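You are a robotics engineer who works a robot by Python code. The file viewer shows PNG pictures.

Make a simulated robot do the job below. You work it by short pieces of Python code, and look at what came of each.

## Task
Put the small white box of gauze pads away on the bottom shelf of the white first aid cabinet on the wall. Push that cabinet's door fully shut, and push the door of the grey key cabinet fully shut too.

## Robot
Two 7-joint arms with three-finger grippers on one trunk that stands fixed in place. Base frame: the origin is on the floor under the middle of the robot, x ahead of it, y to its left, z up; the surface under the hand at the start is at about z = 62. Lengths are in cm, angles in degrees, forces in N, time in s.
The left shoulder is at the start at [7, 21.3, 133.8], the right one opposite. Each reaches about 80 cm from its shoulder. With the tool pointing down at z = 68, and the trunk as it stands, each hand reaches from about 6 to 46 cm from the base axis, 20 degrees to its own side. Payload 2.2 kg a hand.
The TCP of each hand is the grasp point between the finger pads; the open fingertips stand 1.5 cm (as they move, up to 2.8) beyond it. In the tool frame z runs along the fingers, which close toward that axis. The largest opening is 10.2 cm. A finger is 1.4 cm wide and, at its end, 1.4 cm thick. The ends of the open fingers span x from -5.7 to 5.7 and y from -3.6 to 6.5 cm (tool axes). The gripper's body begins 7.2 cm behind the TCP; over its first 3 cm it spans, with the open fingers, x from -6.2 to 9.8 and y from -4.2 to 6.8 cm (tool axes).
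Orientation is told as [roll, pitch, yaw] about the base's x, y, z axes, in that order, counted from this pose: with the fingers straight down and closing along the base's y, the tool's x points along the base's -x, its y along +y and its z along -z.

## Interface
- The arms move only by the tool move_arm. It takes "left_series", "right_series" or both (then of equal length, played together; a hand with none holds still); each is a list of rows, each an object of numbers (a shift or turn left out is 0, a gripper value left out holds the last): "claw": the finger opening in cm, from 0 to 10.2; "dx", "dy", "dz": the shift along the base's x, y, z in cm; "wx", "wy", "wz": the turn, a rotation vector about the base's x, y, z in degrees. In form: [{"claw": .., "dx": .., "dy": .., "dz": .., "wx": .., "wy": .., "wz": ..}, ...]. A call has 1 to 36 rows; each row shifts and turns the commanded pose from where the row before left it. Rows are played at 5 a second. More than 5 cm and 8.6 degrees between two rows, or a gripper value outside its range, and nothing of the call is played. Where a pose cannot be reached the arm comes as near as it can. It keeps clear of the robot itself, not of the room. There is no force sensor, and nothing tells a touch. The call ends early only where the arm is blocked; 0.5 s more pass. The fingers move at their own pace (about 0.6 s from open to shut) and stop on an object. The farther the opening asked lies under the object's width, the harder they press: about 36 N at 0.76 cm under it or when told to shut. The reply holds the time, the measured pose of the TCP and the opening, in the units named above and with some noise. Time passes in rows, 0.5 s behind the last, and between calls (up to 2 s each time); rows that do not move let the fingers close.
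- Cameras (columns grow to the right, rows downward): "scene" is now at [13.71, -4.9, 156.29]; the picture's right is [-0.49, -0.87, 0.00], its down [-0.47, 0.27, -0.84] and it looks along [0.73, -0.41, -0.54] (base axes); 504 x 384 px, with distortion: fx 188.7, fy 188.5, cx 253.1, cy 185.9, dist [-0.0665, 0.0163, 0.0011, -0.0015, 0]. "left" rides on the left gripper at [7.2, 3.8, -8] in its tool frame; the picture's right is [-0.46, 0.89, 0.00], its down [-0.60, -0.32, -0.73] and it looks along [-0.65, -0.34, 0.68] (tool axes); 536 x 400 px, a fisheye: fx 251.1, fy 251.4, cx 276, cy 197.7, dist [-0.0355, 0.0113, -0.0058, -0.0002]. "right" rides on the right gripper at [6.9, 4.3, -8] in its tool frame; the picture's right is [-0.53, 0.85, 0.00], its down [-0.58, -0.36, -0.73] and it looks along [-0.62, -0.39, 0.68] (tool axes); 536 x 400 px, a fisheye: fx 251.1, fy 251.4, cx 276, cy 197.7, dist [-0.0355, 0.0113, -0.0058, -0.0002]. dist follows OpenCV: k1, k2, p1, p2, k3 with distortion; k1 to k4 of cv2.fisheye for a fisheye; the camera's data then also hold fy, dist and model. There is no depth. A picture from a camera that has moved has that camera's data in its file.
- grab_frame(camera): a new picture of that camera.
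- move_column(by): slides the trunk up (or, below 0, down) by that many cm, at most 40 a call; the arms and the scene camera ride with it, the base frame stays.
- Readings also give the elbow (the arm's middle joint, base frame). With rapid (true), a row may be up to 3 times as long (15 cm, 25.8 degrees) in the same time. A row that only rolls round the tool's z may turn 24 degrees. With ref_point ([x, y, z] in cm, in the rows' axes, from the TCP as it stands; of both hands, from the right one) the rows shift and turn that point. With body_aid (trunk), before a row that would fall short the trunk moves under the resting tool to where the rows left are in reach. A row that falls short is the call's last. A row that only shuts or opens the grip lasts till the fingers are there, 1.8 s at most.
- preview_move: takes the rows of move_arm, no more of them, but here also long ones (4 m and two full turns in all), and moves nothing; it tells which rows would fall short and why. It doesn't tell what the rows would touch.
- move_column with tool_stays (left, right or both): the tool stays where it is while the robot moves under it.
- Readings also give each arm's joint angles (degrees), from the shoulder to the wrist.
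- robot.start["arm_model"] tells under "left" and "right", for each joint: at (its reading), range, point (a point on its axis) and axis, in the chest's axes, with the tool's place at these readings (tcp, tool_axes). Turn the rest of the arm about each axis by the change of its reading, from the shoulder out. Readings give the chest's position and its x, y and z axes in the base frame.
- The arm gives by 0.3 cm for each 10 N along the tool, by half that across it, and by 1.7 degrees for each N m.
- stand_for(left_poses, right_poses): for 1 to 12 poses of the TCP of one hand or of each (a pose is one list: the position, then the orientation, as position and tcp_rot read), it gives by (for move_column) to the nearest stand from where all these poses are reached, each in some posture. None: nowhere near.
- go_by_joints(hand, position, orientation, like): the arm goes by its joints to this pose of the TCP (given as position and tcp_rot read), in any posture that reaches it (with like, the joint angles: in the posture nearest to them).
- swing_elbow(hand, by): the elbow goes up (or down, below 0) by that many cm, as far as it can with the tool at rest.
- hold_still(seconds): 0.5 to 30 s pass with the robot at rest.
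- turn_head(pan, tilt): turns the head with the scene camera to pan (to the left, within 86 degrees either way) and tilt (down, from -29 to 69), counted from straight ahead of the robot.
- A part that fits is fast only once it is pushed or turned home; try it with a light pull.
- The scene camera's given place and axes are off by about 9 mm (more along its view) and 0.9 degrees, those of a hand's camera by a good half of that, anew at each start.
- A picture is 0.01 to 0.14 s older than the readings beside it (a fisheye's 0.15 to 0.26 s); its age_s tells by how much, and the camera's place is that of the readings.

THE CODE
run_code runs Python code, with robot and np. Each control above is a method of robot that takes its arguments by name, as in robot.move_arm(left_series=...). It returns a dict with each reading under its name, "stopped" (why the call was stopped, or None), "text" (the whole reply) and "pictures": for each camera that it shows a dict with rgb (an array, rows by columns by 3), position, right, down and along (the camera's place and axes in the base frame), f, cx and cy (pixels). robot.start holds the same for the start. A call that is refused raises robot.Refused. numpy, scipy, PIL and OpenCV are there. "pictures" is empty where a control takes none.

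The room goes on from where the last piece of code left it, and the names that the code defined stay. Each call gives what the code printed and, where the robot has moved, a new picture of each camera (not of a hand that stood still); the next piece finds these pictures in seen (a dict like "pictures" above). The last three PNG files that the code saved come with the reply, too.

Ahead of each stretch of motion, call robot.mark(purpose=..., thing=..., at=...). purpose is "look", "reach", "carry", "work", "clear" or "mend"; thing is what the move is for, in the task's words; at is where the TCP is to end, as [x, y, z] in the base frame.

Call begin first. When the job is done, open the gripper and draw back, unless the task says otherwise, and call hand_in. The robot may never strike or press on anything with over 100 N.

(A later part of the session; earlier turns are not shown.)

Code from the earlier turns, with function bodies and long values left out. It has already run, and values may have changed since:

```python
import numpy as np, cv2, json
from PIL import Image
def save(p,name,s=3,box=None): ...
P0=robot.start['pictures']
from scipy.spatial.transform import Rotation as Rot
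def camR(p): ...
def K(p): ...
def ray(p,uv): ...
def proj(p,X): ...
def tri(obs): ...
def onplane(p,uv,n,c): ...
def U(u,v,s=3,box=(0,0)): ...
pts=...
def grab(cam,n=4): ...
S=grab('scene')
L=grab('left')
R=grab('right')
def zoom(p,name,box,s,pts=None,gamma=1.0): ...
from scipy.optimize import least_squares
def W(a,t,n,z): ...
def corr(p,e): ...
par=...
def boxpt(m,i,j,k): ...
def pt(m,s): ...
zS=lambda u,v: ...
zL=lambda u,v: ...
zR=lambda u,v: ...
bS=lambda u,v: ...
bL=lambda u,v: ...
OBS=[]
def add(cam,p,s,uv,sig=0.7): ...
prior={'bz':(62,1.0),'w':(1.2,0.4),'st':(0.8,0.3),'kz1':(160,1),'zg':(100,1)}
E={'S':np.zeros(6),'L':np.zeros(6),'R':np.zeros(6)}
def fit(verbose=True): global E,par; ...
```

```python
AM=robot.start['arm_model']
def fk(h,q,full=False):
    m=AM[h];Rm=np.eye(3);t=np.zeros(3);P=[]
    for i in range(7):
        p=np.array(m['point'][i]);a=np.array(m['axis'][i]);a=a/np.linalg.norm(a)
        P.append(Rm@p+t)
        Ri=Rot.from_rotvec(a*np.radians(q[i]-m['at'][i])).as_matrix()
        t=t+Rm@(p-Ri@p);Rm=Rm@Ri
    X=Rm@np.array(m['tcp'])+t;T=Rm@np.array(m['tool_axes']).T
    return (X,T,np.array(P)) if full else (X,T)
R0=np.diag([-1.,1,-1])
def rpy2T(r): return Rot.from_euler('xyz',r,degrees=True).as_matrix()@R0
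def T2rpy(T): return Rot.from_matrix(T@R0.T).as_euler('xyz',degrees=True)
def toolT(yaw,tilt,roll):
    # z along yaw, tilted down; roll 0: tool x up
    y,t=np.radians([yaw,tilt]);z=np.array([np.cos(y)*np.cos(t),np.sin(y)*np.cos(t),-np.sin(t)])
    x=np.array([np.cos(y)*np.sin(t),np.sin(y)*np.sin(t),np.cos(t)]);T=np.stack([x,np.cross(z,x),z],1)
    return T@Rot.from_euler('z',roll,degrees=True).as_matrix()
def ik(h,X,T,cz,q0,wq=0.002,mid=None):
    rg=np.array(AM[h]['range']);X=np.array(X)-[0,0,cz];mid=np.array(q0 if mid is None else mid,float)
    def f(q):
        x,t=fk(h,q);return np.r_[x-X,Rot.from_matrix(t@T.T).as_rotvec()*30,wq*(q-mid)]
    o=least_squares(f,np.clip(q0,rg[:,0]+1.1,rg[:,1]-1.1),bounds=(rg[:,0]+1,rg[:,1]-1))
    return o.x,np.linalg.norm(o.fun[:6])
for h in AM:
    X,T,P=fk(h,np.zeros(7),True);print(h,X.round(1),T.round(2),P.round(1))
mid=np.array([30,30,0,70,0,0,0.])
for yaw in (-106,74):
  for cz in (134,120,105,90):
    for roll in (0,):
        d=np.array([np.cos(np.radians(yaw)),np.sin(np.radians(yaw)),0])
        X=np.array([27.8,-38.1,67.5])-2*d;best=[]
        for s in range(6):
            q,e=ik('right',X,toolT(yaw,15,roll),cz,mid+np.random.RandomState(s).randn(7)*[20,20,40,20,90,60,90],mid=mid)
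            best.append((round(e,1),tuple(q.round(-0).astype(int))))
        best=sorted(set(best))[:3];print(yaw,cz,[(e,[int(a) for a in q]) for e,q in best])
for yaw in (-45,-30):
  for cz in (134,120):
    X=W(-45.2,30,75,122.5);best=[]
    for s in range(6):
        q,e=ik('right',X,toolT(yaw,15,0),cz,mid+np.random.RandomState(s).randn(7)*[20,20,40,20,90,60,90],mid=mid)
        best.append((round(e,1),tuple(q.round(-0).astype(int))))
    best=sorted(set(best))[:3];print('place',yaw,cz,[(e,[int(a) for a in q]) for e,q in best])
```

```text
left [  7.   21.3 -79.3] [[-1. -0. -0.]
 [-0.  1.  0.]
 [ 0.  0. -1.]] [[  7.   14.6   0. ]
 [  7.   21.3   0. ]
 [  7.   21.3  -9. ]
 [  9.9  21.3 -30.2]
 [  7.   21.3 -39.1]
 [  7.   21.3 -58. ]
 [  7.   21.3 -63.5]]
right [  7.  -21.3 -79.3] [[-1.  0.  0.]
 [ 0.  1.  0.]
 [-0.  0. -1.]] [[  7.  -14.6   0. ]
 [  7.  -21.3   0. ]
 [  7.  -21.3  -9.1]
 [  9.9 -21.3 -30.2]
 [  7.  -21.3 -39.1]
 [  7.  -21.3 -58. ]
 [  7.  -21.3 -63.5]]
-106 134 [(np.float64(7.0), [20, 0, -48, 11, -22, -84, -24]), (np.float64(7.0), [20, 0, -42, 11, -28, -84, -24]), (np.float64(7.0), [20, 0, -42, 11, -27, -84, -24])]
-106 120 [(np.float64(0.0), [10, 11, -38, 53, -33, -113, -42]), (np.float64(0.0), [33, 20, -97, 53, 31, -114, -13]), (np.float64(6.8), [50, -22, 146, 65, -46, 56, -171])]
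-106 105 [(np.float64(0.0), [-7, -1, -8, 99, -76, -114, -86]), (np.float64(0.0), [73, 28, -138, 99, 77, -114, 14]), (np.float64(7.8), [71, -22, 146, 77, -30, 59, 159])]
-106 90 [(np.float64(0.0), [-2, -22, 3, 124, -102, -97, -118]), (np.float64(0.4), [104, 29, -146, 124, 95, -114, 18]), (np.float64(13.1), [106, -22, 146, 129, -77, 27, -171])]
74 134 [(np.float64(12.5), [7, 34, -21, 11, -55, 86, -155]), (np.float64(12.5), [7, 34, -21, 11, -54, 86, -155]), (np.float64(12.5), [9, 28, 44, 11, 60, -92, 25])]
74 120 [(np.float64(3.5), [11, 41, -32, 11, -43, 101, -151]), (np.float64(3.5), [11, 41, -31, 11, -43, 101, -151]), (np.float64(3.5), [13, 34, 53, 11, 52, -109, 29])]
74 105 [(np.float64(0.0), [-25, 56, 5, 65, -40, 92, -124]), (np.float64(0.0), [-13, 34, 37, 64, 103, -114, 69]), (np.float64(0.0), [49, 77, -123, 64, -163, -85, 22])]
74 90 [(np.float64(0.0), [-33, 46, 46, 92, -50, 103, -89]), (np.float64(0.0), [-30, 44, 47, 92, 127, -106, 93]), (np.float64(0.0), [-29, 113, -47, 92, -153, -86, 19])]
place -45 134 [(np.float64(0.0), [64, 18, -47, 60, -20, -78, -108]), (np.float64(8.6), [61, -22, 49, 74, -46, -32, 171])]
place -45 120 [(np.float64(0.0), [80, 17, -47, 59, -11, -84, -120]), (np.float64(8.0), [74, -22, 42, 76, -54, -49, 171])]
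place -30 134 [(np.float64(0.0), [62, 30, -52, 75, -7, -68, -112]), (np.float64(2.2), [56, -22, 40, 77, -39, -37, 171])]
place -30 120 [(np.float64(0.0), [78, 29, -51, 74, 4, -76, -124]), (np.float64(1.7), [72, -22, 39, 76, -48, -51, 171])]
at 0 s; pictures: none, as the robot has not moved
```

```python
def room(X):
    a=np.radians(par['a']);X=np.array(X,float);return np.stack([-X[...,0]*np.sin(a)+X[...,1]*np.cos(a),X[...,0]*np.cos(a)+X[...,1]*np.sin(a),X[...,2]],-1).round(1)
Sc,Lc,Rc=corr(S,E['S']),corr(L,E['L']),corr(R,E['R'])
for p,uv in [(Lc,U(437,168)),(Lc,U(460,8)),(Rc,U(537,68)),(Rc,U(545,3)),(Sc,U(1135,1065)),(Sc,U(1145,1125)),(Lc,U(770,38)),(Lc,U(668,3)),(Lc,U(885,3))]:
    X=onplane(p,uv,[0,0,1],0);print(X,room(X))
# knob of key door, on the door plane
h=W(par['a'],par['kt'],par['kn'],0);f=W(par['a'],par['kft'],par['kfn'],0);u=(f-h)/np.linalg.norm(f-h);nn=np.cross([0,0,1],u)
print(h,f,nn)
for uv in [U(428,306),U(192,545),U(716,870),U(460,705),U(205,1110),U(420,1170),U(25,522)]:
    X=onplane(Rc,uv,nn,nn@h);print('key door',X,'from hinge',((X-h)@u).round(1))
def sols(h,X,T,cz,N=10):
    rg=np.array(AM[h]['range']);out=[]
    for s in range(N):
        q0=rg[:,0]+(rg[:,1]-rg[:,0])*np.random.RandomState(s).uniform(.15,.85,7)
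        q,e=ik(h,X,T,cz,q0,wq=0.0002)
        if e<0.1:
            Xc=np.array(X)-[0,0,cz]
            def f(q):
                x,t=fk(h,q);m=np.minimum(q-rg[:,0],rg[:,1]-q);return np.r_[x-Xc,Rot.from_matrix(t@T.T).as_rotvec()*30,0.1*np.exp(-m/20)]
            q=least_squares(f,q,max_nfev=40).x;out.append(q)
    u=[]
    for q in out:
        if all(np.abs(q-v).max()>30 for v in u):u.append(q)
    return [(int(np.minimum(q-rg[:,0],rg[:,1]-q).min()),[int(a) for a in q]) for q in u]
for yaw in (-106,74):
  for cz in (125,118,110,100,90):
        d=np.array([np.cos(np.radians(yaw)),np.sin(np.radians(yaw)),0])
        X=np.array([27.8,-38.1,67.5])-2*d
        print(yaw,cz,sorted(sols('right',X,toolT(yaw,20,0),cz),reverse=True)[:3])
```

```text
[  6.7 -93.    0. ] [-60.8  70.7   0. ]
[-21. -65.   0.] [-60.7  31.3   0. ]
[  5.4 -92.8   0. ] [-61.6  69.6   0. ]
[ -5.3 -82.2   0. ] [-61.7  54.6   0. ]
[  5. -92.   0.] [-61.3  68.8   0. ]
[ -1.6 -84.8   0. ] [-60.9  59.    0. ]
[ 25.  -15.2   0. ] [ 7.  28.4  0. ]
[  7.2 -28.5   0. ] [-15.   25.3   0. ]
[28.5  8.5  0. ] [26.2 14.1  0. ]
[ 52.81526973 -53.54988272   0.        ] [ 23.56676274 -50.87648285   0.        ] [-0.09102351 -0.99584874  0.        ]
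key door [ 28.1 -51.3 139.1] from hinge 24.8
key door [ 27.2 -51.2 150.8] from hinge 25.7
key door [ 46.6 -53.  149. ] from hinge 6.2
key door [ 35.  -51.9 149.3] from hinge 17.9
key door [ 31.5 -51.6 160.8] from hinge 21.4
key door [ 36.5 -52.1 160.7] from hinge 16.4
key door [ 23.8 -50.9 153.2] from hinge 29.1
-106 125 [(20, [12, -1, -12, 34, -55, -94, -40]), (15, [29, 11, -95, 34, 28, -99, -17]), (2, [32, -20, 105, 34, 9, 66, 151])]
-106 118 [(16, [-1, -6, 0, 68, -71, -98, -62]), (11, [51, 21, -128, 68, 62, -103, 2])]
-106 110 [(13, [-6, -9, 1, 91, -77, -101, -80]), (7, [67, 26, -136, 91, 71, -107, 11])]
-106 100 [(10, [-6, -12, 1, 112, -85, -104, -100]), (4, [86, 30, -141, 112, 81, -110, 16])]
-106 90 [(8, [0, -14, 0, 126, -94, -106, -122]), (1, [106, 32, -145, 126, 92, -112, 16])]
74 125 []
74 118 []
74 110 [(30, [-13, 62, -23, 56, -28, 84, -136]), (23, [6, 70, -64, 56, -4, 80, -148]), (23, [-17, 52, 0, 56, 131, -91, 52])]
74 100 [(26, [-39, 56, 24, 80, -44, 88, -112]), (24, [24, 91, -84, 80, 3, 74, -147]), (23, [-35, 53, 26, 80, 130, -91, 70])]
74 90 [(39, [46, 106, -91, 94, -3, 75, -132]), (19, [-42, 51, 46, 94, -47, 95, -92]), (18, [-41, 51, 46, 94, 131, -96, 88])]
at 0 s; pictures: none, as the robot has not moved
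```

```python
from scipy.spatial.transform import Slerp
from scipy.interpolate import PchipInterpolator, CubicSpline
ST=robot.start
def cur(h,r=None):
    r=r or ST;return np.array(r[h+'_position'],float),rpy2T(r[h+'_tcp_rot'])
def rows_from(poses,claws=None):
    rows=[]
    for i in range(1,len(poses)):
        d=poses[i][0]-poses[i-1][0];w=np.degrees(Rot.from_matrix(poses[i][1]@poses[i-1][1].T).as_rotvec())
        r=dict(dx=d[0],dy=d[1],dz=d[2],wx=w[0],wy=w[1],wz=w[2]);r={k:round(float(v),4) for k,v in r.items()}
        if claws is not None and claws[i] is not None: r['claw']=round(float(claws[i]),2)
        rows.append(r)
    return rows
def lin(a,b,N):
    sl=Slerp([0,1],Rot.from_matrix([a[1],b[1]]))
    return [(a[0]+(b[0]-a[0])*s,sl(s).as_matrix()) for s in np.linspace(0,1,N+1)]
Tg=toolT(-106,20,0);print(T2rpy(Tg))
Xg=np.array([27.8,-38.1,67.5])-2*np.array([np.cos(np.radians(-106)),np.sin(np.radians(-106)),0])
Xp=Xg-10*Tg[:,2]
a=cur('right')
ps=lin(a,(Xp+[0,0,12],Tg),24)
r=robot.preview_move(right_series=rows_from(ps));print(r)
print(robot.stand_for(right_poses=[list(Xg)+list(T2rpy(Tg)),list(Xp)+list(T2rpy(Tg)),list(W(-45.2,30,75,122.5))+list(T2rpy(toolT(-40,20,0)))]))
```

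```text
[6.36110936e-15 7.00000000e+01 7.40000000e+01]
{'stopped': None, 'text': "right hand would fall short: row 9, 10, 11, 12, 13, 14, 15, 16, 17, 18, 19, 20, 21, 22, 23, 24 (row 9: the arm would meet the robot's body; short by 2.9 cm and 4.0 degrees; another posture of the arm reaches the last pose; with body_aid the robot looks for a place from which the rows are in reach)", 'right hand would fall short': "row 9, 10, 11, 12, 13, 14, 15, 16, 17, 18, 19, 20, 21, 22, 23, 24 (row 9: the arm would meet the robot's body; short by 2.9 cm and 4.0 degrees; another posture of the arm reaches the last pose; with body_aid the robot looks for a place from which the rows are in reach)", 'pictures': {}}
{'stopped': None, 'text': 'by: -20.0', 'by': -20.0, 'pictures': {}}
at 0 s; pictures: scene
```

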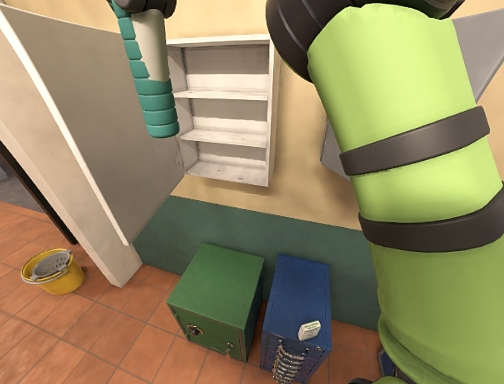

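```python
np.set_printoptions(suppress=True,linewidth=160)
def jline(h,q0,q1,cz,N=12):
    X0=fk(h,q0)[0];X1=fk(h,q1)[0];u=(X1-X0)/np.linalg.norm(X1-X0)
    for s in np.linspace(0,1,N+1):
        q=q0+(q1-q0)*s;X,T,P=fk(h,q,True);dev=np.linalg.norm(np.cross(X-X0,u));o=np.array([0,0,cz])
        print(f'{s:.2f} tcp',(X+o).round(0),'room',room(X+o).round(0),'dev %.0f'%dev,'z',T[:,2].round(1),'wrist',(P[5]+o).round(0),'elbow',(P[3]+o).round(0))
q0=np.array(ST['right_joint angles'])
for dz in (-12,-16,-20):
    print(dz,'grasp',sorted(sols('right',Xg,Tg,133.8+dz,14),reverse=True))
    print(dz,'pre',sorted(sols('right',Xp,Tg,133.8+dz,14),reverse=True))
X=Xp+[0,0,16]
for seed in ([0,5,-10,60,120,90,130],[0,5,-10,60,-60,-90,-50]):
    q1,e=ik('right',X,Tg,133.8,seed);print(q1.round(0),e);jline('right',q0,q1,133.8)
```

```text
-12 grasp [(18, [3, -3, -2, 53, -66, -96, -52]), (6, [34, 20, -100, 53, 34, -108, -11]), (3, [34, 20, -99, 53, -145, 108, 168]), (1, [49, -21, 142, 53, 151, -59, -14]), (-2, [46, -25, 129, 53, -14, 57, 159])]
-12 pre [(9, [7, -13, -4, 53, 107, 104, 126]), (9, [7, -13, -5, 53, -72, -105, -53]), (8, [50, 5, -129, 53, 70, -106, 0])]
-16 grasp [(16, [-1, -6, 0, 69, -71, -98, -63]), (11, [52, 21, -129, 69, 62, -103, 2])]
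-16 pre [(7, [59, 8, -134, 68, 77, -107, 6]), (7, [2, -15, -4, 68, -78, -106, -64])]
-20 grasp [(14, [-4, -8, 1, 81, -74, -99, -72]), (9, [60, 24, -133, 81, 67, -105, 7])]
-20 pre [(7, [67, 10, -136, 80, 83, -107, 10]), (5, [0, -17, -4, 80, -82, -108, -73])]
[  4.  -9. -14.  69. 113. 114. 118.] 0.00037337831431332743
0.00 tcp [ 35. -41. 150.] room [ -4.  54. 150.] dev 0 z [-0. -0. -1.] wrist [ 35. -41. 172.] elbow [ 25. -19. 158.]
0.08 tcp [ 37. -42. 147.] room [ -3.  56. 147.] dev 3 z [-0.1 -0.1 -1. ] wrist [ 39. -41. 168.] elbow [ 29. -19. 154.]
0.17 tcp [ 39. -43. 144.] room [ -2.  58. 144.] dev 6 z [-0.2 -0.2 -1. ] wrist [ 43. -40. 165.] elbow [ 33. -19. 150.]
0.25 tcp [ 41. -44. 140.] room [ -1.  60. 140.] dev 9 z [-0.3 -0.2 -0.9] wrist [ 47. -38. 160.] elbow [ 35. -19. 145.]
0.33 tcp [ 43. -44. 137.] room [ -0.  62. 137.] dev 11 z [-0.4 -0.4 -0.9] wrist [ 51. -36. 155.] elbow [ 37. -18. 139.]
0.42 tcp [ 45. -44. 132.] room [  1.  63. 132.] dev 13 z [-0.4 -0.5 -0.8] wrist [ 54. -34. 149.] elbow [ 37. -18. 133.]
0.50 tcp [ 47. -43. 127.] room [  3.  63. 128.] dev 15 z [-0.5 -0.6 -0.7] wrist [ 57. -31. 142.] elbow [ 36. -18. 127.]
0.58 tcp [ 48. -41. 122.] room [  4.  63. 122.] dev 16 z [-0.5 -0.7 -0.6] wrist [ 58. -27. 134.] elbow [ 35. -18. 122.]
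0.67 tcp [ 48. -40. 115.] room [  6.  62. 115.] dev 16 z [-0.5 -0.7 -0.5] wrist [ 57. -24. 126.] elbow [ 32. -17. 117.]
0.75 tcp [ 46. -37. 108.] room [  7.  59. 108.] dev 15 z [-0.4 -0.8 -0.4] wrist [ 55. -20. 117.] elbow [ 28. -17. 112.]
0.83 tcp [ 43. -34. 101.] room [  6.  55. 101.] dev 12 z [-0.4 -0.9 -0.4] wrist [ 51. -16. 108.] elbow [ 23. -17. 109.]
0.92 tcp [ 38. -31.  93.] room [ 5. 49. 94.] dev 7 z [-0.3 -0.9 -0.3] wrist [ 45. -12. 101.] elbow [ 18. -16. 106.]
1.00 tcp [ 31. -27.  87.] room [ 3. 41. 87.] dev 0 z [-0.3 -0.9 -0.3] wrist [36. -8. 94.] elbow [ 12. -16. 104.]
[   4.   -9.  -14.   69.  -67. -114.  -62.] 0.0003736863635868535
0.00 tcp [ 35. -41. 150.] room [ -4.  54. 150.] dev 0 z [-0. -0. -1.] wrist [ 35. -41. 172.] elbow [ 25. -19. 158.]
0.08 tcp [ 34. -50. 150.] room [-11.  59. 150.] dev 9 z [-0.2 -0.4 -0.9] wrist [ 39. -41. 168.] elbow [ 29. -19. 154.]
0.17 tcp [ 34. -56. 154.] room [-15.  63. 154.] dev 14 z [-0.4 -0.7 -0.5] wrist [ 43. -40. 165.] elbow [ 33. -19. 150.]
0.25 tcp [ 38. -57. 161.] room [-14.  67. 161.] dev 14 z [-0.5 -0.9  0. ] wrist [ 47. -38. 160.] elbow [ 35. -19. 145.]
0.33 tcp [ 46. -54. 165.] room [ -6.  71. 165.] dev 14 z [-0.2 -0.8  0.5] wrist [ 51. -36. 155.] elbow [ 37. -18. 139.]
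0.42 tcp [ 59. -48. 164.] room [  7.  76. 164.] dev 23 z [ 0.2 -0.7  0.7] wrist [ 54. -34. 149.] elbow [ 37. -18. 133.]
0.50 tcp [ 70. -41. 155.] room [ 20.  79. 155.] dev 35 z [ 0.6 -0.5  0.6] wrist [ 57. -31. 142.] elbow [ 36. -18. 127.]
0.58 tcp [ 77. -35. 139.] room [ 30.  79. 139.] dev 43 z [ 0.9 -0.4  0.2] wrist [ 58. -27. 134.] elbow [ 35. -18. 122.]
0.67 tcp [ 77. -31. 121.] room [ 32.  76. 121.] dev 44 z [ 0.9 -0.4 -0.2] wrist [ 57. -24. 126.] elbow [ 32. -17. 117.]
0.75 tcp [ 70. -29. 104.] room [ 29.  70. 104.] dev 38 z [ 0.7 -0.4 -0.6] wrist [ 55. -20. 117.] elbow [ 28. -17. 112.]
0.83 tcp [ 58. -29.  93.] room [21. 61. 93.] dev 27 z [ 0.3 -0.6 -0.7] wrist [ 51. -16. 108.] elbow [ 23. -17. 109.]
0.92 tcp [ 44. -29.  87.] room [11. 52. 87.] dev 13 z [-0.  -0.8 -0.6] wrist [ 45. -12. 101.] elbow [ 18. -16. 106.]
1.00 tcp [ 31. -27.  87.] room [ 3. 41. 87.] dev 0 z [-0.3 -0.9 -0.3] wrist [36. -8. 94.] elbow [ 12. -16. 104.]
at 0 s; pictures: none, as the robot has not moved
```

```python
def ikm(h,X,T,cz,seed,q2min=None):
    rg=np.array(AM[h]['range']);Xc=np.array(X)-[0,0,cz]
    q,e=ik(h,X,T,cz,seed,wq=0.001)
    def f(q):
        x,t=fk(h,q);m=np.minimum(q-rg[:,0],rg[:,1]-q);return np.r_[x-Xc,Rot.from_matrix(t@T.T).as_rotvec()*30,0.1*np.exp(-m/15)]
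    o=least_squares(f,q,max_nfev=60);q=o.x
    return q,float(np.linalg.norm(o.fun[:6])),float(np.minimum(q-rg[:,0],rg[:,1]-q).min())
A=-45.2
def tipTCP(tip,T): return tip-2.7*T[:,2]
def show(tag,X,T,cz,seeds):
    s=''
    for sd in seeds:
        q,e,m=ikm('right',X,T,cz,sd);s+=f'   m={m:4.0f} e={e:.1f} {q.round(0).astype(int)}'
    print(tag,s)
sA=[55,10,-30,60,130,75,80];sB=[55,10,-30,60,-50,-75,-100]
for cz in (122,134):
    for yaw in (-45,-30):
        show(f'place cz{cz} yaw{yaw}',W(A,28,75,122.5),toolT(yaw,20,0),cz,[sA,sB])
    for yaw in (-15,0):
      for tilt in (-15,0,20):
        T=toolT(yaw,tilt,0)
        show(f'hook cz{cz} yaw{yaw} tilt{tilt}',tipTCP(W(A,49.5,38,121),T),T,cz,[sA,sB])
for cz in (122,134):
  for r in (16,22):
    for yaw,tilt in [(-60,0),(-60,-30),(-45,-30),(-70,-40),(-60,30),(-75,0)]:
        T=toolT(yaw,tilt,0);tip=h+u*r+[0,0,131]
        show(f'key cz{cz} r{r} yaw{yaw} tilt{tilt}',tipTCP(tip,T),T,cz,[[10,20,0,120,130,40,50],[10,20,0,120,-50,-40,-130]])
```

```text
place cz122 yaw-45    m=  23 e=0.0 [ 68   0  -4  64 138  77  36]   m=  28 e=0.0 [  74   17  -36   64  -15  -87 -127]
place cz122 yaw-30    m=  18 e=0.0 [ 63  -5  11  77 146  70  11]   m=  35 e=0.0 [  69   25  -33   77   -2  -80 -136]
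hook cz122 yaw-15 tilt-15    m=  12 e=0.0 [ 63 -11 -73  79 132  93  74]   m=  12 e=0.0 [  64  -11  -75   79  -45  -94 -104]
hook cz122 yaw-15 tilt0    m=   8 e=0.0 [ 64 -15 -64  82 144  97  64]   m=  11 e=0.0 [  70  -12  -71   82  -28 -101 -110]
hook cz122 yaw-15 tilt20    m=   1 e=0.0 [ 67 -22 -49  78 155 104  54]   m=  13 e=0.0 [ 113  -10 -102   78   47  -94  -78]
hook cz122 yaw0 tilt-15    m=  22 e=0.0 [ 57  -1 -68  94 134  78  71]   m=  24 e=0.0 [  64    1  -76   94  -40  -83 -103]
hook cz122 yaw0 tilt0    m=  15 e=0.0 [ 54  -8 -55  98 146  82  53]   m=  23 e=0.0 [  70    0  -72   98  -19  -91 -110]
hook cz122 yaw0 tilt20    m=   4 e=0.0 [ 57 -19 -40  93 157  95  37]   m=  16 e=0.0 [  80   -2  -66   93    9  -99 -113]
place cz134 yaw-45    m=  25 e=0.0 [ 54   2  -8  66 137  70  47]   m=  35 e=0.0 [  60   18  -37   66  -20  -80 -117]
place cz134 yaw-30    m=  17 e=0.0 [ 48  -3   8  78 147  59  20]   m=  43 e=0.0 [  59   31  -44   79   -3  -72 -120]
hook cz134 yaw-15 tilt-15    m=  11 e=0.0 [ 52 -12 -80  67 124  90  90]   m=  11 e=0.0 [ 53 -12 -81  67 -55 -91 -90]
hook cz134 yaw-15 tilt0    m=  11 e=0.0 [ 53 -12 -72  76 137  92  78]   m=  12 e=0.0 [ 57 -11 -77  76 -38 -95 -99]
hook cz134 yaw-15 tilt20    m=   6 e=0.0 [ 53 -17 -57  79 150  97  63]   m=  12 e=0.0 [  75   -9  -83   79    3 -103  -92]
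hook cz134 yaw0 tilt-15    m=  23 e=0.0 [ 49   0 -78  83 123  76  89]   m=  23 e=0.0 [ 48   0 -77  83 -57 -75 -91]
hook cz134 yaw0 tilt0    m=  21 e=0.0 [ 45  -2 -66  92 137  76  69]   m=  24 e=0.0 [  55    1  -77   92  -34  -83 -101]
hook cz134 yaw0 tilt20    m=  10 e=0.0 [ 43 -13 -48  94 152  84  46]   m=  23 e=0.0 [  69    1  -77   94    0  -92 -103]
key cz122 r16 yaw-60 tilt0    m=  -2 e=0.0 [ 51   2  28 146 143  89 -24]   m=  -2 e=0.0 [  33   45   16  146  -19 -113 -161]
key cz122 r16 yaw-60 tilt-30    m=  -0 e=0.0 [ -4  39  24 144 133  67  46]   m=  -0 e=0.0 [  -7   44   24  144  -47  -72 -129]
key cz122 r16 yaw-45 tilt-30    m=  -3 e=0.0 [-35  51  47 147 144  61  72]   m=  -3 e=0.0 [ -20   40   42  147  -30  -53 -124]
key cz122 r16 yaw-70 tilt-40    m=  10 e=0.0 [  1  31  19 134 108  59  53]   m=  10 e=0.0 [  -1   36   17  134  -71  -63 -125]
key cz122 r16 yaw-60 tilt30    m=  15 e=0.0 [ 86  -8  34 126 109  99 -43]   m= -23 e=0.0 [  69   35   10  126  -30 -138 -188]
key cz122 r16 yaw-75 tilt0    m=   6 e=0.0 [ 46   6  15 138 121  86  -7]   m=   4 e=0.0 [  41   35    3  138  -47 -111 -168]
key cz122 r22 yaw-60 tilt0    m= -12 e=0.0 [ 62  -3  35 156 144  95 -44]   m= -12 e=0.0 [  29   49   27  156   -9 -122 -164]
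key cz122 r22 yaw-60 tilt-30    m= -11 e=0.0 [-22  41  38 155 138  72  52]   m= -11 e=0.0 [ -20   39   38  155  -42  -70 -130]
key cz122 r22 yaw-45 tilt-30    m= -11 e=0.0 [-46  38  60 155 149  54  72]   m= -11 e=0.0 [ -27   29   56  155  -19  -46 -130]
key cz122 r22 yaw-70 tilt-40    m=  -2 e=0.0 [-11  29  28 146 113  59  52]   m=  -2 e=0.0 [ -14   33   27  146  -67  -63 -126]
key cz122 r22 yaw-60 tilt30    m=   9 e=0.0 [ 94  -9  36 135 103  99 -58]   m= -17 e=0.0 [ 157   89 -100  135   59 -132 -113]
key cz122 r22 yaw-75 tilt0    m=  -5 e=0.0 [ 48   4  19 149 123  89 -20]   m=  -5 e=0.0 [  39   40    8  149  -44 -119 -175]
key cz134 r16 yaw-60 tilt0    m=  -6 e=0.0 [  7  14  26 150 148  80  17]   m=  -6 e=0.0 [  -2   33   21  150  -30  -92 -144]
key cz134 r16 yaw-60 tilt-30    m=   9 e=0.0 [-19  27  19 135 105  58  74]   m=   9 e=0.0 [ -20   27   19  135  -75  -58 -106]
key cz134 r16 yaw-45 tilt-30    m=   7 e=0.0 [-27  20  32 137 111  34  84]   m=   7 e=0.0 [ -23   16   34  137  -67  -29 -101]
key cz134 r16 yaw-70 tilt-40    m=  21 e=0.0 [-13  26  13 123  86  64  82]   m=  21 e=0.0 [-13  26  13 123 -94 -64 -98]
key cz134 r16 yaw-60 tilt30    m=   3 e=0.0 [ 60  -8  39 141 128 100 -36]   m= -13 e=0.0 [  38   28   23  141  -23 -128 -177]
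key cz134 r16 yaw-75 tilt0    m=   3 e=0.0 [ 16  10  15 141 122  83  21]   m=   3 e=0.0 [  13   21   10  141  -55  -93 -152]
key cz134 r22 yaw-60 tilt0    m= -17 e=0.0 [ -7  21  34 161 156  87  25]   m= -17 e=0.0 [ -15   31   33  161  -24  -93 -144]
key cz134 r22 yaw-60 tilt-30    m=   0 e=0.0 [-30  17  27 144 104  51  77]   m=   0 e=0.0 [ -30   17   27  144  -76  -51 -103]
key cz134 r22 yaw-45 tilt-30    m=  -0 e=0.0 [-35   9  41 144 108  25  91]   m=  -0 e=0.0 [-35   9  41 144 -72 -25 -90]
key cz134 r22 yaw-70 tilt-40    m=  11 e=0.0 [-25  22  20 133  84  62  85]   m=  11 e=0.0 [-25  22  20 133 -96 -62 -95]
key cz134 r22 yaw-60 tilt30    m=  -7 e=0.0 [ 70 -11  46 151 124 101 -55]   m= -23 e=0.1 [  37   32   31  151  -20 -138 -184]
key cz134 r22 yaw-75 tilt0    m=  -9 e=0.0 [  9   8  20 153 126  84  15]   m=  -9 e=0.0 [   4   22   16  153  -52  -97 -155]
at 0 s; pictures: none, as the robot has not moved
```

```python
def gpts(gap=10.2):
    r=gap/2+0.7;P=[]
    for az in (90,210,330):
        c,s=np.cos(np.radians(az)),np.sin(np.radians(az))
        P+=[[(r+.7)*c,(r+.7)*s,1.5+1.3*(1-gap/10.2)],[(r+1.2)*c,(r+1.2)*s,-4]]
    for z in (-7.2,-14,-21):
        for az in range(0,360,45): P.append([5.5*np.cos(np.radians(az)),5.5*np.sin(np.radians(az)),z])
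    for z in (-7.2,-12): P+=[[9.8,2.5,z],[7.5,6.8,z]]
    return np.array(P)
def dslab(P,h,u,Lw,z0,z1,th):
    d=P-h;a=d[:,:2]@u[:2];b=d[:,0]*-u[1]+d[:,1]*u[0]
    e=np.stack([np.maximum(np.maximum(-a,a-Lw),0),np.maximum(np.abs(b)-th/2,0),np.maximum(np.maximum(z0-P[:,2],P[:,2]-z1),0)],1)
    return np.linalg.norm(e,axis=1)
kh,ku=h.copy(),u.copy();knob=np.array([28.3,-49,139.])
G=gpts()
def keyclear(X,T):
    P=X+G@T.T;return min(dslab(P,kh,ku,29.4,125,161,0.5).min(),np.linalg.norm(P-knob,axis=1).min()-1.7)
Xp=Xg-7*Tg[:,2]+[0,0,1.0];DZ=11
q1,e,m=ikm('right',Xp+[0,0,DZ],Tg,133.8,[0,-5,-5,55,110,100,125]);print(q1.round(0),e,m)
o=np.array([0,0,133.8])
print('line',[round(keyclear(fk('right',q0+(q1-q0)*s)[0]+o,fk('right',q0+(q1-q0)*s)[1]),1) for s in np.linspace(0,1,13)])
rg=np.array(AM['right']['range']);N=16;ss=np.linspace(0,1,N+1)
def qpath(x,ss):
    c=x.reshape(3,7);return q0+np.outer(ss,q1-q0)+sum(np.outer(np.sin((k+1)*np.pi*ss),c[k]) for k in range(3))
def cost(x):
    Q=qpath(x,ss);F=[fk('right',q,True) for q in Q];X=np.array([f[0]+o for f in F]);r=[]
    r+=list(np.diff(X,axis=0).ravel()*0.5)+list(np.diff(Q,axis=0).ravel()*0.08)
    for i,(f,q) in enumerate(zip(F,Q)):
        r.append(max(0,min(9,4.5+2*i)-keyclear(f[0]+o,f[1])))
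        r.append(max(0,f[2][3][1]+19)*1.0)
        r+=list(np.maximum(0,min(10,i*2.5)-np.minimum(q-rg[:,0],rg[:,1]-q))*0.4)
        if i: r+=list(np.degrees(Rot.from_matrix(f[1]@F[i-1][1].T).as_rotvec())*0.15)
    return np.array(r)
x=least_squares(cost,np.zeros(21),max_nfev=25).x
for q in qpath(x,ss):
    X,T,P=fk('right',q,True);print(q.round(0),(X+o).round(0),T[:,2].round(1),'el',(P[3]+o).round(0),'wr',(P[5]+o).round(0),round(keyclear(X+o,T),1))
Q=qpath(x,np.linspace(0,1,27));ps=[(fk('right',q)[0]+o,fk('right',q)[1]) for q in Q];ps[0]=cur('right')
rows=rows_from(ps);print(max(np.linalg.norm([r['dx'],r['dy'],r['dz']]) for r in rows),max(np.linalg.norm([r['wx'],r['wy'],r['wz']]) for r in rows))
print(robot.preview_move(right_series=rows)['text'])
```

```text
[  6. -11.  -4.  55. 109. 102. 126.] 0.0003033459366329114 12.289731425830972
line [np.float64(5.2), np.float64(4.9), np.float64(5.0), np.float64(4.6), np.float64(4.4), np.float64(4.9), np.float64(6.1), np.float64(7.4), np.float64(11.9), np.float64(18.7), np.float64(26.5), np.float64(34.5), np.float64(40.2)]
[143. -10.  89.  69.  41. 115. 110.] [ 35. -41. 150.] [-0. -0. -1.] el [ 25. -19. 158.] wr [ 35. -41. 172.] 5.2
[138. -10.  98.  68.  39. 112. 113.] [ 39. -40. 146.] [-0.1  0.  -1. ] el [ 27. -19. 156.] wr [ 41. -41. 167.] 6.2
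[133. -10. 104.  66.  38. 110. 115.] [ 42. -39. 141.] [-0.2  0.  -1. ] el [ 30. -19. 154.] wr [ 47. -40. 161.] 7.5
[126. -10. 108.  65.  37. 108. 117.] [ 44. -39. 135.] [-0.3 -0.  -0.9] el [ 32. -19. 151.] wr [ 51. -39. 155.] 8.6
[118. -10. 109.  63.  39. 106. 117.] [ 45. -39. 130.] [-0.4 -0.  -0.9] el [ 34. -19. 147.] wr [ 54. -38. 149.] 9.3
[108. -10. 106.  60.  42. 105. 117.] [ 46. -39. 125.] [-0.5 -0.1 -0.9] el [ 36. -19. 143.] wr [ 57. -37. 143.] 8.9
[ 98. -10. 100.  57.  47. 105. 116.] [ 46. -40. 119.] [-0.6 -0.1 -0.8] el [ 37. -19. 138.] wr [ 58. -37. 137.] 8.8
[ 87. -10.  91.  54.  54. 105. 115.] [ 46. -41. 115.] [-0.6 -0.2 -0.8] el [ 37. -19. 132.] wr [ 59. -36. 131.] 8.8
[ 77. -10.  81.  51.  63. 105. 114.] [ 46. -41. 110.] [-0.6 -0.3 -0.7] el [ 36. -19. 127.] wr [ 59. -35. 125.] 11.0
[ 66.  -9.  69.  48.  73. 105. 113.] [ 45. -42. 105.] [-0.6 -0.4 -0.7] el [ 35. -19. 123.] wr [ 59. -34. 120.] 14.3
[ 57.  -8.  58.  46.  83. 106. 113.] [ 44. -42. 101.] [-0.6 -0.4 -0.6] el [ 33. -20. 119.] wr [ 58. -32. 114.] 17.6
[ 48.  -7.  46.  45.  92. 106. 115.] [ 43. -41.  97.] [-0.6 -0.5 -0.6] el [ 31. -20. 115.] wr [ 56. -30. 109.] 20.9
[ 40.  -6.  36.  45. 100. 105. 116.] [ 41. -41.  93.] [-0.6 -0.6 -0.5] el [ 28. -20. 112.] wr [ 54. -28. 104.] 24.5
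[ 32.  -6.  25.  46. 105. 105. 118.] [ 38. -39.  90.] [-0.6 -0.7 -0.4] el [ 25. -19. 110.] wr [ 51. -25.  99.] 28.2
[ 23.  -7.  15.  48. 108. 104. 121.] [ 36. -37.  87.] [-0.5 -0.8 -0.4] el [ 21. -18. 107.] wr [ 46. -21.  95.] 32.1
[ 15.  -9.   5.  51. 109. 103. 123.] [ 33. -34.  84.] [-0.4 -0.9 -0.3] el [ 17. -17. 106.] wr [ 42. -16.  92.] 36.1
[  6. -11.  -4.  55. 109. 102. 126.] [ 30. -30.  82.] [-0.3 -0.9 -0.3] el [ 13. -16. 105.] wr [ 36. -11.  89.] 40.2
3.7183262484618 5.538675483362426
right hand would fall short: row 25, 26 (row 25: the arm would meet the robot's body; short by 3.0 cm and 5.0 degrees; another posture of the arm reaches the last pose; with body_aid the robot looks for a place from which the rows are in reach)
at 0 s; pictures: scene
```

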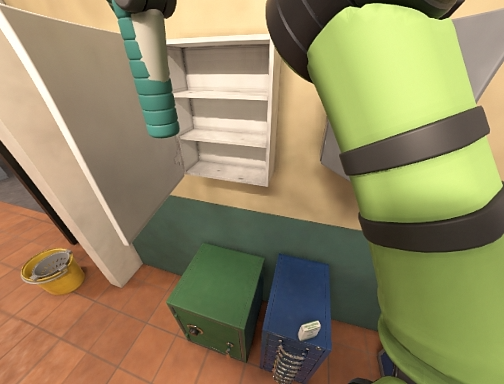

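```python
Tg=toolT(-106,20,0)
dg=np.array([np.cos(np.radians(-106)),np.sin(np.radians(-106)),0])
Xg=np.array([27.8,-38.1,68.0])-2*dg-1.0*Tg[:,1]
Xa=Xg+[0,0,11.5];print(Xg,Xa)
q1,e=ik('right',Xa,Tg,133.8,[3,3,-12,53,120,100,125]);print(q1.round(0),e)
x=least_squares(cost,x*0.7,max_nfev=25).x
for q in qpath(x,ss):
    X,T,P=fk('right',q,True);print(q.round(0),(X+o).round(0),T[:,2].round(1),'el',(P[3]+o).round(0),'wr',(P[5]+o).round(0),round(keyclear(X+o,T),1))
Q=qpath(x,np.linspace(0,1,23));ps=[(fk('right',q)[0]+o,fk('right',q)[1]) for q in Q];ps[0]=cur('right')
rows=rows_from(ps);print(max(np.linalg.norm([r['dx'],r['dy'],r['dz']]) for r in rows),max(np.linalg.norm([r['wx'],r['wy'],r['wz']]) for r in rows))
print(robot.preview_move(right_series=rows)['text'])
Tp=toolT(-45,20,0)
chain=ps+[(W(A,10,55,100),toolT(-75,20,0)),(W(A,27,62,124.5),Tp),(W(A,27,74.5,124.5),Tp),(W(A,27,64,123),Tp)]
print(robot.preview_move(right_series=rows_from(chain))['text'])
```

```text
[ 29.31253641 -36.45311396  68.        ] [ 29.31253641 -36.45311396  79.5       ]
[  6.  -0. -10.  51. 122.  99. 129.] 0.00016645422049811365
[143. -10.  89.  69.  41. 115. 110.] [ 35. -41. 150.] [-0. -0. -1.] el [ 25. -19. 158.] wr [ 35. -41. 172.] 5.2
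[138. -10.  97.  68.  39. 113. 113.] [ 39. -40. 146.] [-0.1  0.  -1. ] el [ 27. -19. 156.] wr [ 41. -41. 167.] 6.3
[132. -10. 104.  67.  37. 110. 116.] [ 41. -39. 140.] [-0.3  0.  -1. ] el [ 30. -19. 154.] wr [ 47. -40. 161.] 7.5
[126. -10. 109.  66.  37. 108. 117.] [ 43. -39. 135.] [-0.4  0.  -0.9] el [ 32. -19. 151.] wr [ 51. -39. 155.] 8.5
[118. -10. 110.  64.  38. 106. 118.] [ 45. -38. 130.] [-0.4 -0.  -0.9] el [ 34. -19. 147.] wr [ 54. -38. 149.] 9.1
[109. -10. 108.  62.  41. 105. 118.] [ 45. -39. 124.] [-0.5 -0.  -0.9] el [ 36. -19. 143.] wr [ 56. -38. 143.] 9.1
[ 99. -10. 103.  59.  46. 105. 117.] [ 45. -40. 119.] [-0.6 -0.1 -0.8] el [ 37. -19. 138.] wr [ 58. -38. 137.] 8.7
[ 89. -10.  95.  57.  53. 105. 115.] [ 45. -41. 114.] [-0.6 -0.2 -0.8] el [ 37. -19. 133.] wr [ 58. -37. 131.] 8.8
[ 78. -10.  85.  54.  61. 105. 114.] [ 44. -41. 110.] [-0.7 -0.2 -0.7] el [ 37. -19. 128.] wr [ 58. -36. 125.] 11.0
[ 67. -10.  74.  52.  70. 105. 113.] [ 43. -42. 105.] [-0.7 -0.3 -0.7] el [ 35. -19. 123.] wr [ 58. -35. 119.] 13.9
[ 56. -10.  62.  51.  79. 105. 113.] [ 42. -42. 101.] [-0.7 -0.4 -0.6] el [ 33. -19. 118.] wr [ 57. -33. 113.] 18.0
[ 46.  -9.  50.  50.  88. 105. 114.] [ 40. -41.  96.] [-0.7 -0.5 -0.5] el [ 30. -19. 114.] wr [ 55. -30. 108.] 21.5
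[ 37.  -8.  37.  50.  97. 105. 115.] [ 38. -41.  93.] [-0.6 -0.6 -0.5] el [ 27. -19. 111.] wr [ 52. -28. 103.] 25.1
[ 28.  -7.  25.  50. 104. 104. 118.] [ 37. -40.  89.] [-0.6 -0.7 -0.4] el [ 24. -19. 108.] wr [ 49. -25.  98.] 28.6
[ 20.  -5.  14.  50. 111. 103. 122.] [ 35. -39.  86.] [-0.5 -0.8 -0.4] el [ 20. -20. 107.] wr [ 45. -22.  94.] 31.9
[ 13.  -3.   2.  51. 117. 101. 125.] [ 32. -38.  83.] [-0.4 -0.9 -0.4] el [ 17. -20. 105.] wr [ 40. -20.  90.] 35.2
[  6.  -0. -10.  51. 122.  99. 129.] [ 29. -36.  80.] [-0.3 -0.9 -0.3] el [ 13. -21. 104.] wr [ 35. -17.  87.] 38.5
4.46094444820825 6.448507120256595
right hand would fall short: row 22 (row 22: the arm would meet the robot's body; short by 3.2 cm and 6.0 degrees; another posture of the arm reaches the last pose; with body_aid the robot looks for a place from which the rows are in reach)
right hand would fall short: row 22, 23, 24, 25, 26 (row 22: the arm would meet the robot's body; short by 3.2 cm and 6.0 degrees; another posture of the arm reaches the last pose; with body_aid the robot looks for a place from which the rows are in reach)
at 0 s; pictures: scene
```

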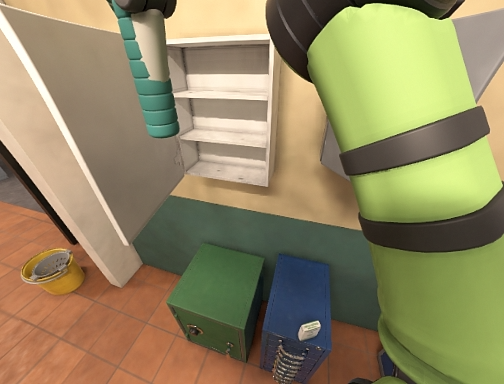

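```python
def roomf(X):
    a=np.radians(par['a']);return np.stack([-X[...,0]*np.sin(a)+X[...,1]*np.cos(a),X[...,0]*np.cos(a)+X[...,1]*np.sin(a),X[...,2]],-1)
def dbox(P,lo,hi): return np.linalg.norm(np.maximum(np.maximum(np.array(lo)-P,P-np.array(hi)),0),axis=1)
def cabclear(X,T,Pj):
    P=roomf(X+G@T.T);d=dbox(P,[17,71.3,114.8],[53,83,160.5]).min()
    return min(d,dbox(roomf(Pj[3:6]),[17,71.3,114.8],[53,83,160.5]).min()-6)
def cost(x):
    Q=qpath(x,ss);F=[fk('right',q,True) for q in Q];X=np.array([f[0]+o for f in F]);r=[]
    r+=list(np.diff(X,axis=0).ravel()*0.5)+list(np.diff(Q,axis=0).ravel()*0.08)
    for i,(f,q) in enumerate(zip(F,Q)):
        r.append(max(0,min(8,4.5+2*i)-keyclear(f[0]+o,f[1])))
        r.append(max(0,8-cabclear(f[0]+o,f[1],f[2]+o)))
        r.append(max(0,f[2][3][1]+18)*1.0)
        r+=list(np.maximum(0,min(10,i*2.5)-np.minimum(q-rg[:,0],rg[:,1]-q))*0.4)
        if i: r+=list(np.degrees(Rot.from_matrix(f[1]@F[i-1][1].T).as_rotvec())*0.15)
    return np.array(r)
Xa=Xg+[0,0,13]
q1,e=ik('right',Xa,Tg,133.8,[3,3,-12,53,120,100,125]);print(q1.round(0),e)
x=least_squares(cost,x*0.5,max_nfev=25).x
for q in qpath(x,ss):
    X,T,P=fk('right',q,True);print(q.round(0),(X+o).round(0),T[:,2].round(1),'el',(P[3]+o).round(0),'wr',(P[5]+o).round(0),round(keyclear(X+o,T),1),round(cabclear(X+o,T,P+o),1))
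Q=qpath(x,np.linspace(0,1,23));ps=[(fk('right',q)[0]+o,fk('right',q)[1]) for q in Q];ps[0]=cur('right')
rows=rows_from(ps);print(max(np.linalg.norm([r['dx'],r['dy'],r['dz']]) for r in rows),max(np.linalg.norm([r['wx'],r['wy'],r['wz']]) for r in rows))
print(robot.preview_move(right_series=rows)['text'])
print('line');
for s in np.linspace(0,1,13):
    X,T,P=fk('right',q0+(q1-q0)*s,True);print((X+o).round(0),round(keyclear(X+o,T),1),round(cabclear(X+o,T,P+o),1),(P[3]+o).round(0))
```

```text
[  4.   0. -11.  58. 122. 102. 126.] 0.00010448543445269478
[143. -10.  89.  69.  41. 115. 110.] [ 35. -41. 150.] [-0. -0. -1.] el [ 25. -19. 158.] wr [ 35. -41. 172.] 5.2 22.0
[138. -12.  93.  71.  42. 112. 107.] [ 38. -40. 146.] [-0.1  0.  -1. ] el [ 27. -18. 156.] wr [ 40. -41. 167.] 6.1 17.8
[131. -13.  95.  73.  44. 110. 104.] [ 40. -40. 141.] [-0.2  0.  -1. ] el [ 30. -18. 153.] wr [ 44. -40. 162.] 6.9 12.8
[123. -13.  95.  75.  49. 108. 101.] [ 42. -39. 136.] [-0.2  0.  -1. ] el [ 32. -17. 150.] wr [ 47. -40. 156.] 7.3 9.6
[113. -14.  93.  78.  56. 106.  97.] [ 43. -39. 129.] [-0.3  0.1 -1. ] el [ 35. -17. 145.] wr [ 49. -41. 150.] 7.1 7.7
[102. -14.  88.  81.  65. 106.  93.] [ 43. -40. 123.] [-0.3  0.1 -1. ] el [ 36. -17. 140.] wr [ 50. -41. 143.] 6.7 7.0
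[ 89. -14.  82.  83.  75. 106.  90.] [ 43. -41. 117.] [-0.3  0.  -0.9] el [ 37. -17. 134.] wr [ 50. -42. 137.] 6.3 7.1
[ 75. -14.  73.  85.  85. 106.  88.] [ 42. -42. 112.] [-0.3 -0.  -0.9] el [ 36. -17. 127.] wr [ 49. -41. 132.] 5.9 7.4
[ 62. -13.  64.  86.  95. 106.  87.] [ 41. -43. 107.] [-0.4 -0.1 -0.9] el [ 34. -17. 121.] wr [ 49. -40. 127.] 7.1 7.6
[ 50. -12.  55.  85. 103. 106.  88.] [ 40. -44. 103.] [-0.4 -0.3 -0.9] el [ 31. -17. 116.] wr [ 49. -38. 122.] 9.4 7.8
[ 39. -11.  46.  84. 108. 106.  90.] [ 38. -44.  99.] [-0.5 -0.4 -0.8] el [ 27. -18. 112.] wr [ 48. -36. 116.] 13.5 8.4
[ 30. -10.  37.  81. 112. 105.  94.] [ 37. -43.  95.] [-0.5 -0.5 -0.7] el [ 24. -18. 109.] wr [ 48. -33. 111.] 18.3 10.2
[ 22.  -8.  28.  77. 114. 104. 100.] [ 36. -42.  92.] [-0.5 -0.6 -0.7] el [ 21. -19. 107.] wr [ 46. -30. 106.] 22.3 14.2
[ 16.  -6.  19.  73. 116. 104. 106.] [ 35. -41.  89.] [-0.5 -0.7 -0.6] el [ 18. -19. 106.] wr [ 45. -26. 101.] 26.5 19.3
[ 12.  -4.  10.  68. 118. 103. 112.] [ 33. -39.  86.] [-0.4 -0.8 -0.5] el [ 16. -20. 105.] wr [ 42. -23.  97.] 30.5 25.1
[  8.  -2.  -0.  63. 120. 102. 119.] [ 32. -38.  84.] [-0.3 -0.8 -0.4] el [ 14. -20. 104.] wr [ 39. -20.  92.] 34.0 31.3
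[  4.   0. -11.  58. 122. 102. 126.] [ 29. -36.  81.] [-0.3 -0.9 -0.3] el [ 12. -21. 104.] wr [ 35. -17.  88.] 37.2 37.8
4.616890474117834 6.509570124823912
right hand would fall short: row 20, 22 (row 20: the arm would meet the robot's body; short by 1.7 cm and 4.0 degrees; another posture of the arm reaches the last pose; with body_aid the robot looks for a place from which the rows are in reach)
line
[ 35. -41. 150.] 5.2 22.0 [ 25. -19. 158.]
[ 38. -43. 147.] 4.3 18.3 [ 29. -19. 154.]
[ 40. -44. 144.] 3.7 13.2 [ 33. -20. 150.]
[ 43. -46. 140.] 2.6 8.6 [ 35. -20. 145.]
[ 45. -47. 136.] 1.7 4.7 [ 37. -20. 139.]
[ 47. -47. 131.] 1.5 1.7 [ 37. -20. 133.]
[ 48. -47. 126.] 2.0 0.6 [ 37. -21. 127.]
[ 49. -47. 120.] 3.3 1.6 [ 35. -21. 122.]
[ 49. -45. 113.] 8.6 2.9 [ 32. -21. 117.]
[ 48. -44. 105.] 15.9 7.0 [ 28. -21. 112.]
[ 44. -42.  96.] 23.8 16.0 [ 23. -21. 108.]
[ 38. -39.  88.] 31.2 26.5 [ 18. -21. 106.]
[ 29. -36.  81.] 37.2 37.8 [ 12. -21. 104.]
at 0 s; pictures: scene
```

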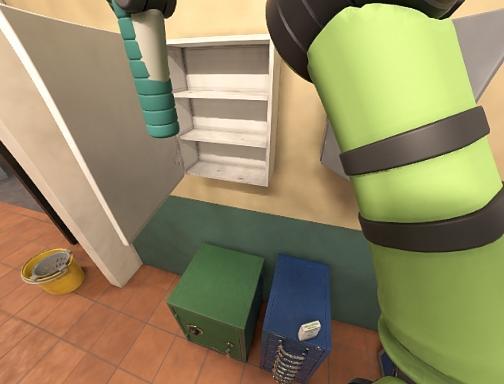

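```python
robot.mark(purpose='reach',thing='small white box of gauze pads',at=[float(v) for v in Xa.round(1)])
rr=rows[:14]
for i,r_ in enumerate(rr): r_['claw']=round(10.0-1.5*min(1,(i+1)/4),2)
ST=robot.move_arm(right_series=rr);print(ST['text'])
```

```text
clock: 3.4
left_position: [28.56, -3.15, 152.58]
left_tcp_rot: [-0.2, 0.0, 0.1]
left_finger_gap: 10.01
left_joint angles: [149.1, 3.7, -85.5, 66.9, -34.1, 114.9, -100.7]
left_elbow: [22.5, 20.76, 160.06]
right_position: [38.14, -43.81, 98.37]
right_tcp_rot: [-2.7, 37.0, 35.3]
right_finger_gap: 8.29
right_joint angles: [86.0, -16.7, 121.1, 83.2, 45.3, 54.6, 102.3]
right_elbow: [36.36, -15.21, 130.39]
right joints allow a turn about the tool's z of: [80.0, -290.0]
trunk travel left (down, up): [-87.5, 6.5]
chest position: [0.01, -0.06, 133.79]
chest axes: [[1.0, 0.0, 0.0001], [0.0, 1.0, -0.0001], [-0.0001, 0.0001, 1.0]]
head pan, tilt: [-29.4, 32.8]
at 3 s; pictures: scene, right
```

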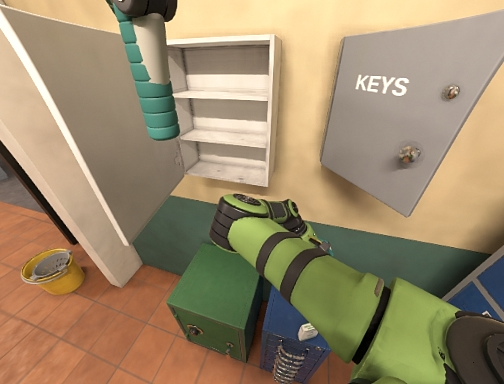

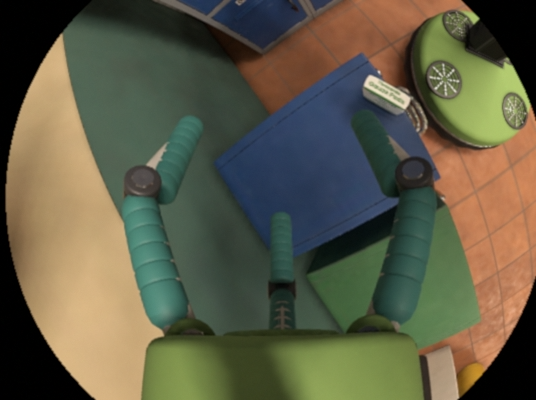

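```python
S1=grab('scene');R1=grab('right')
zoom(R1,'a.png',(335,40,445,135),10);zoom(S1,'b.png',(300,0,504,230),5);zoom(R1,'c.png',(190,30,500,380),3)
```

```text
at 3 s; pictures: a.png, b.png, c.png
```

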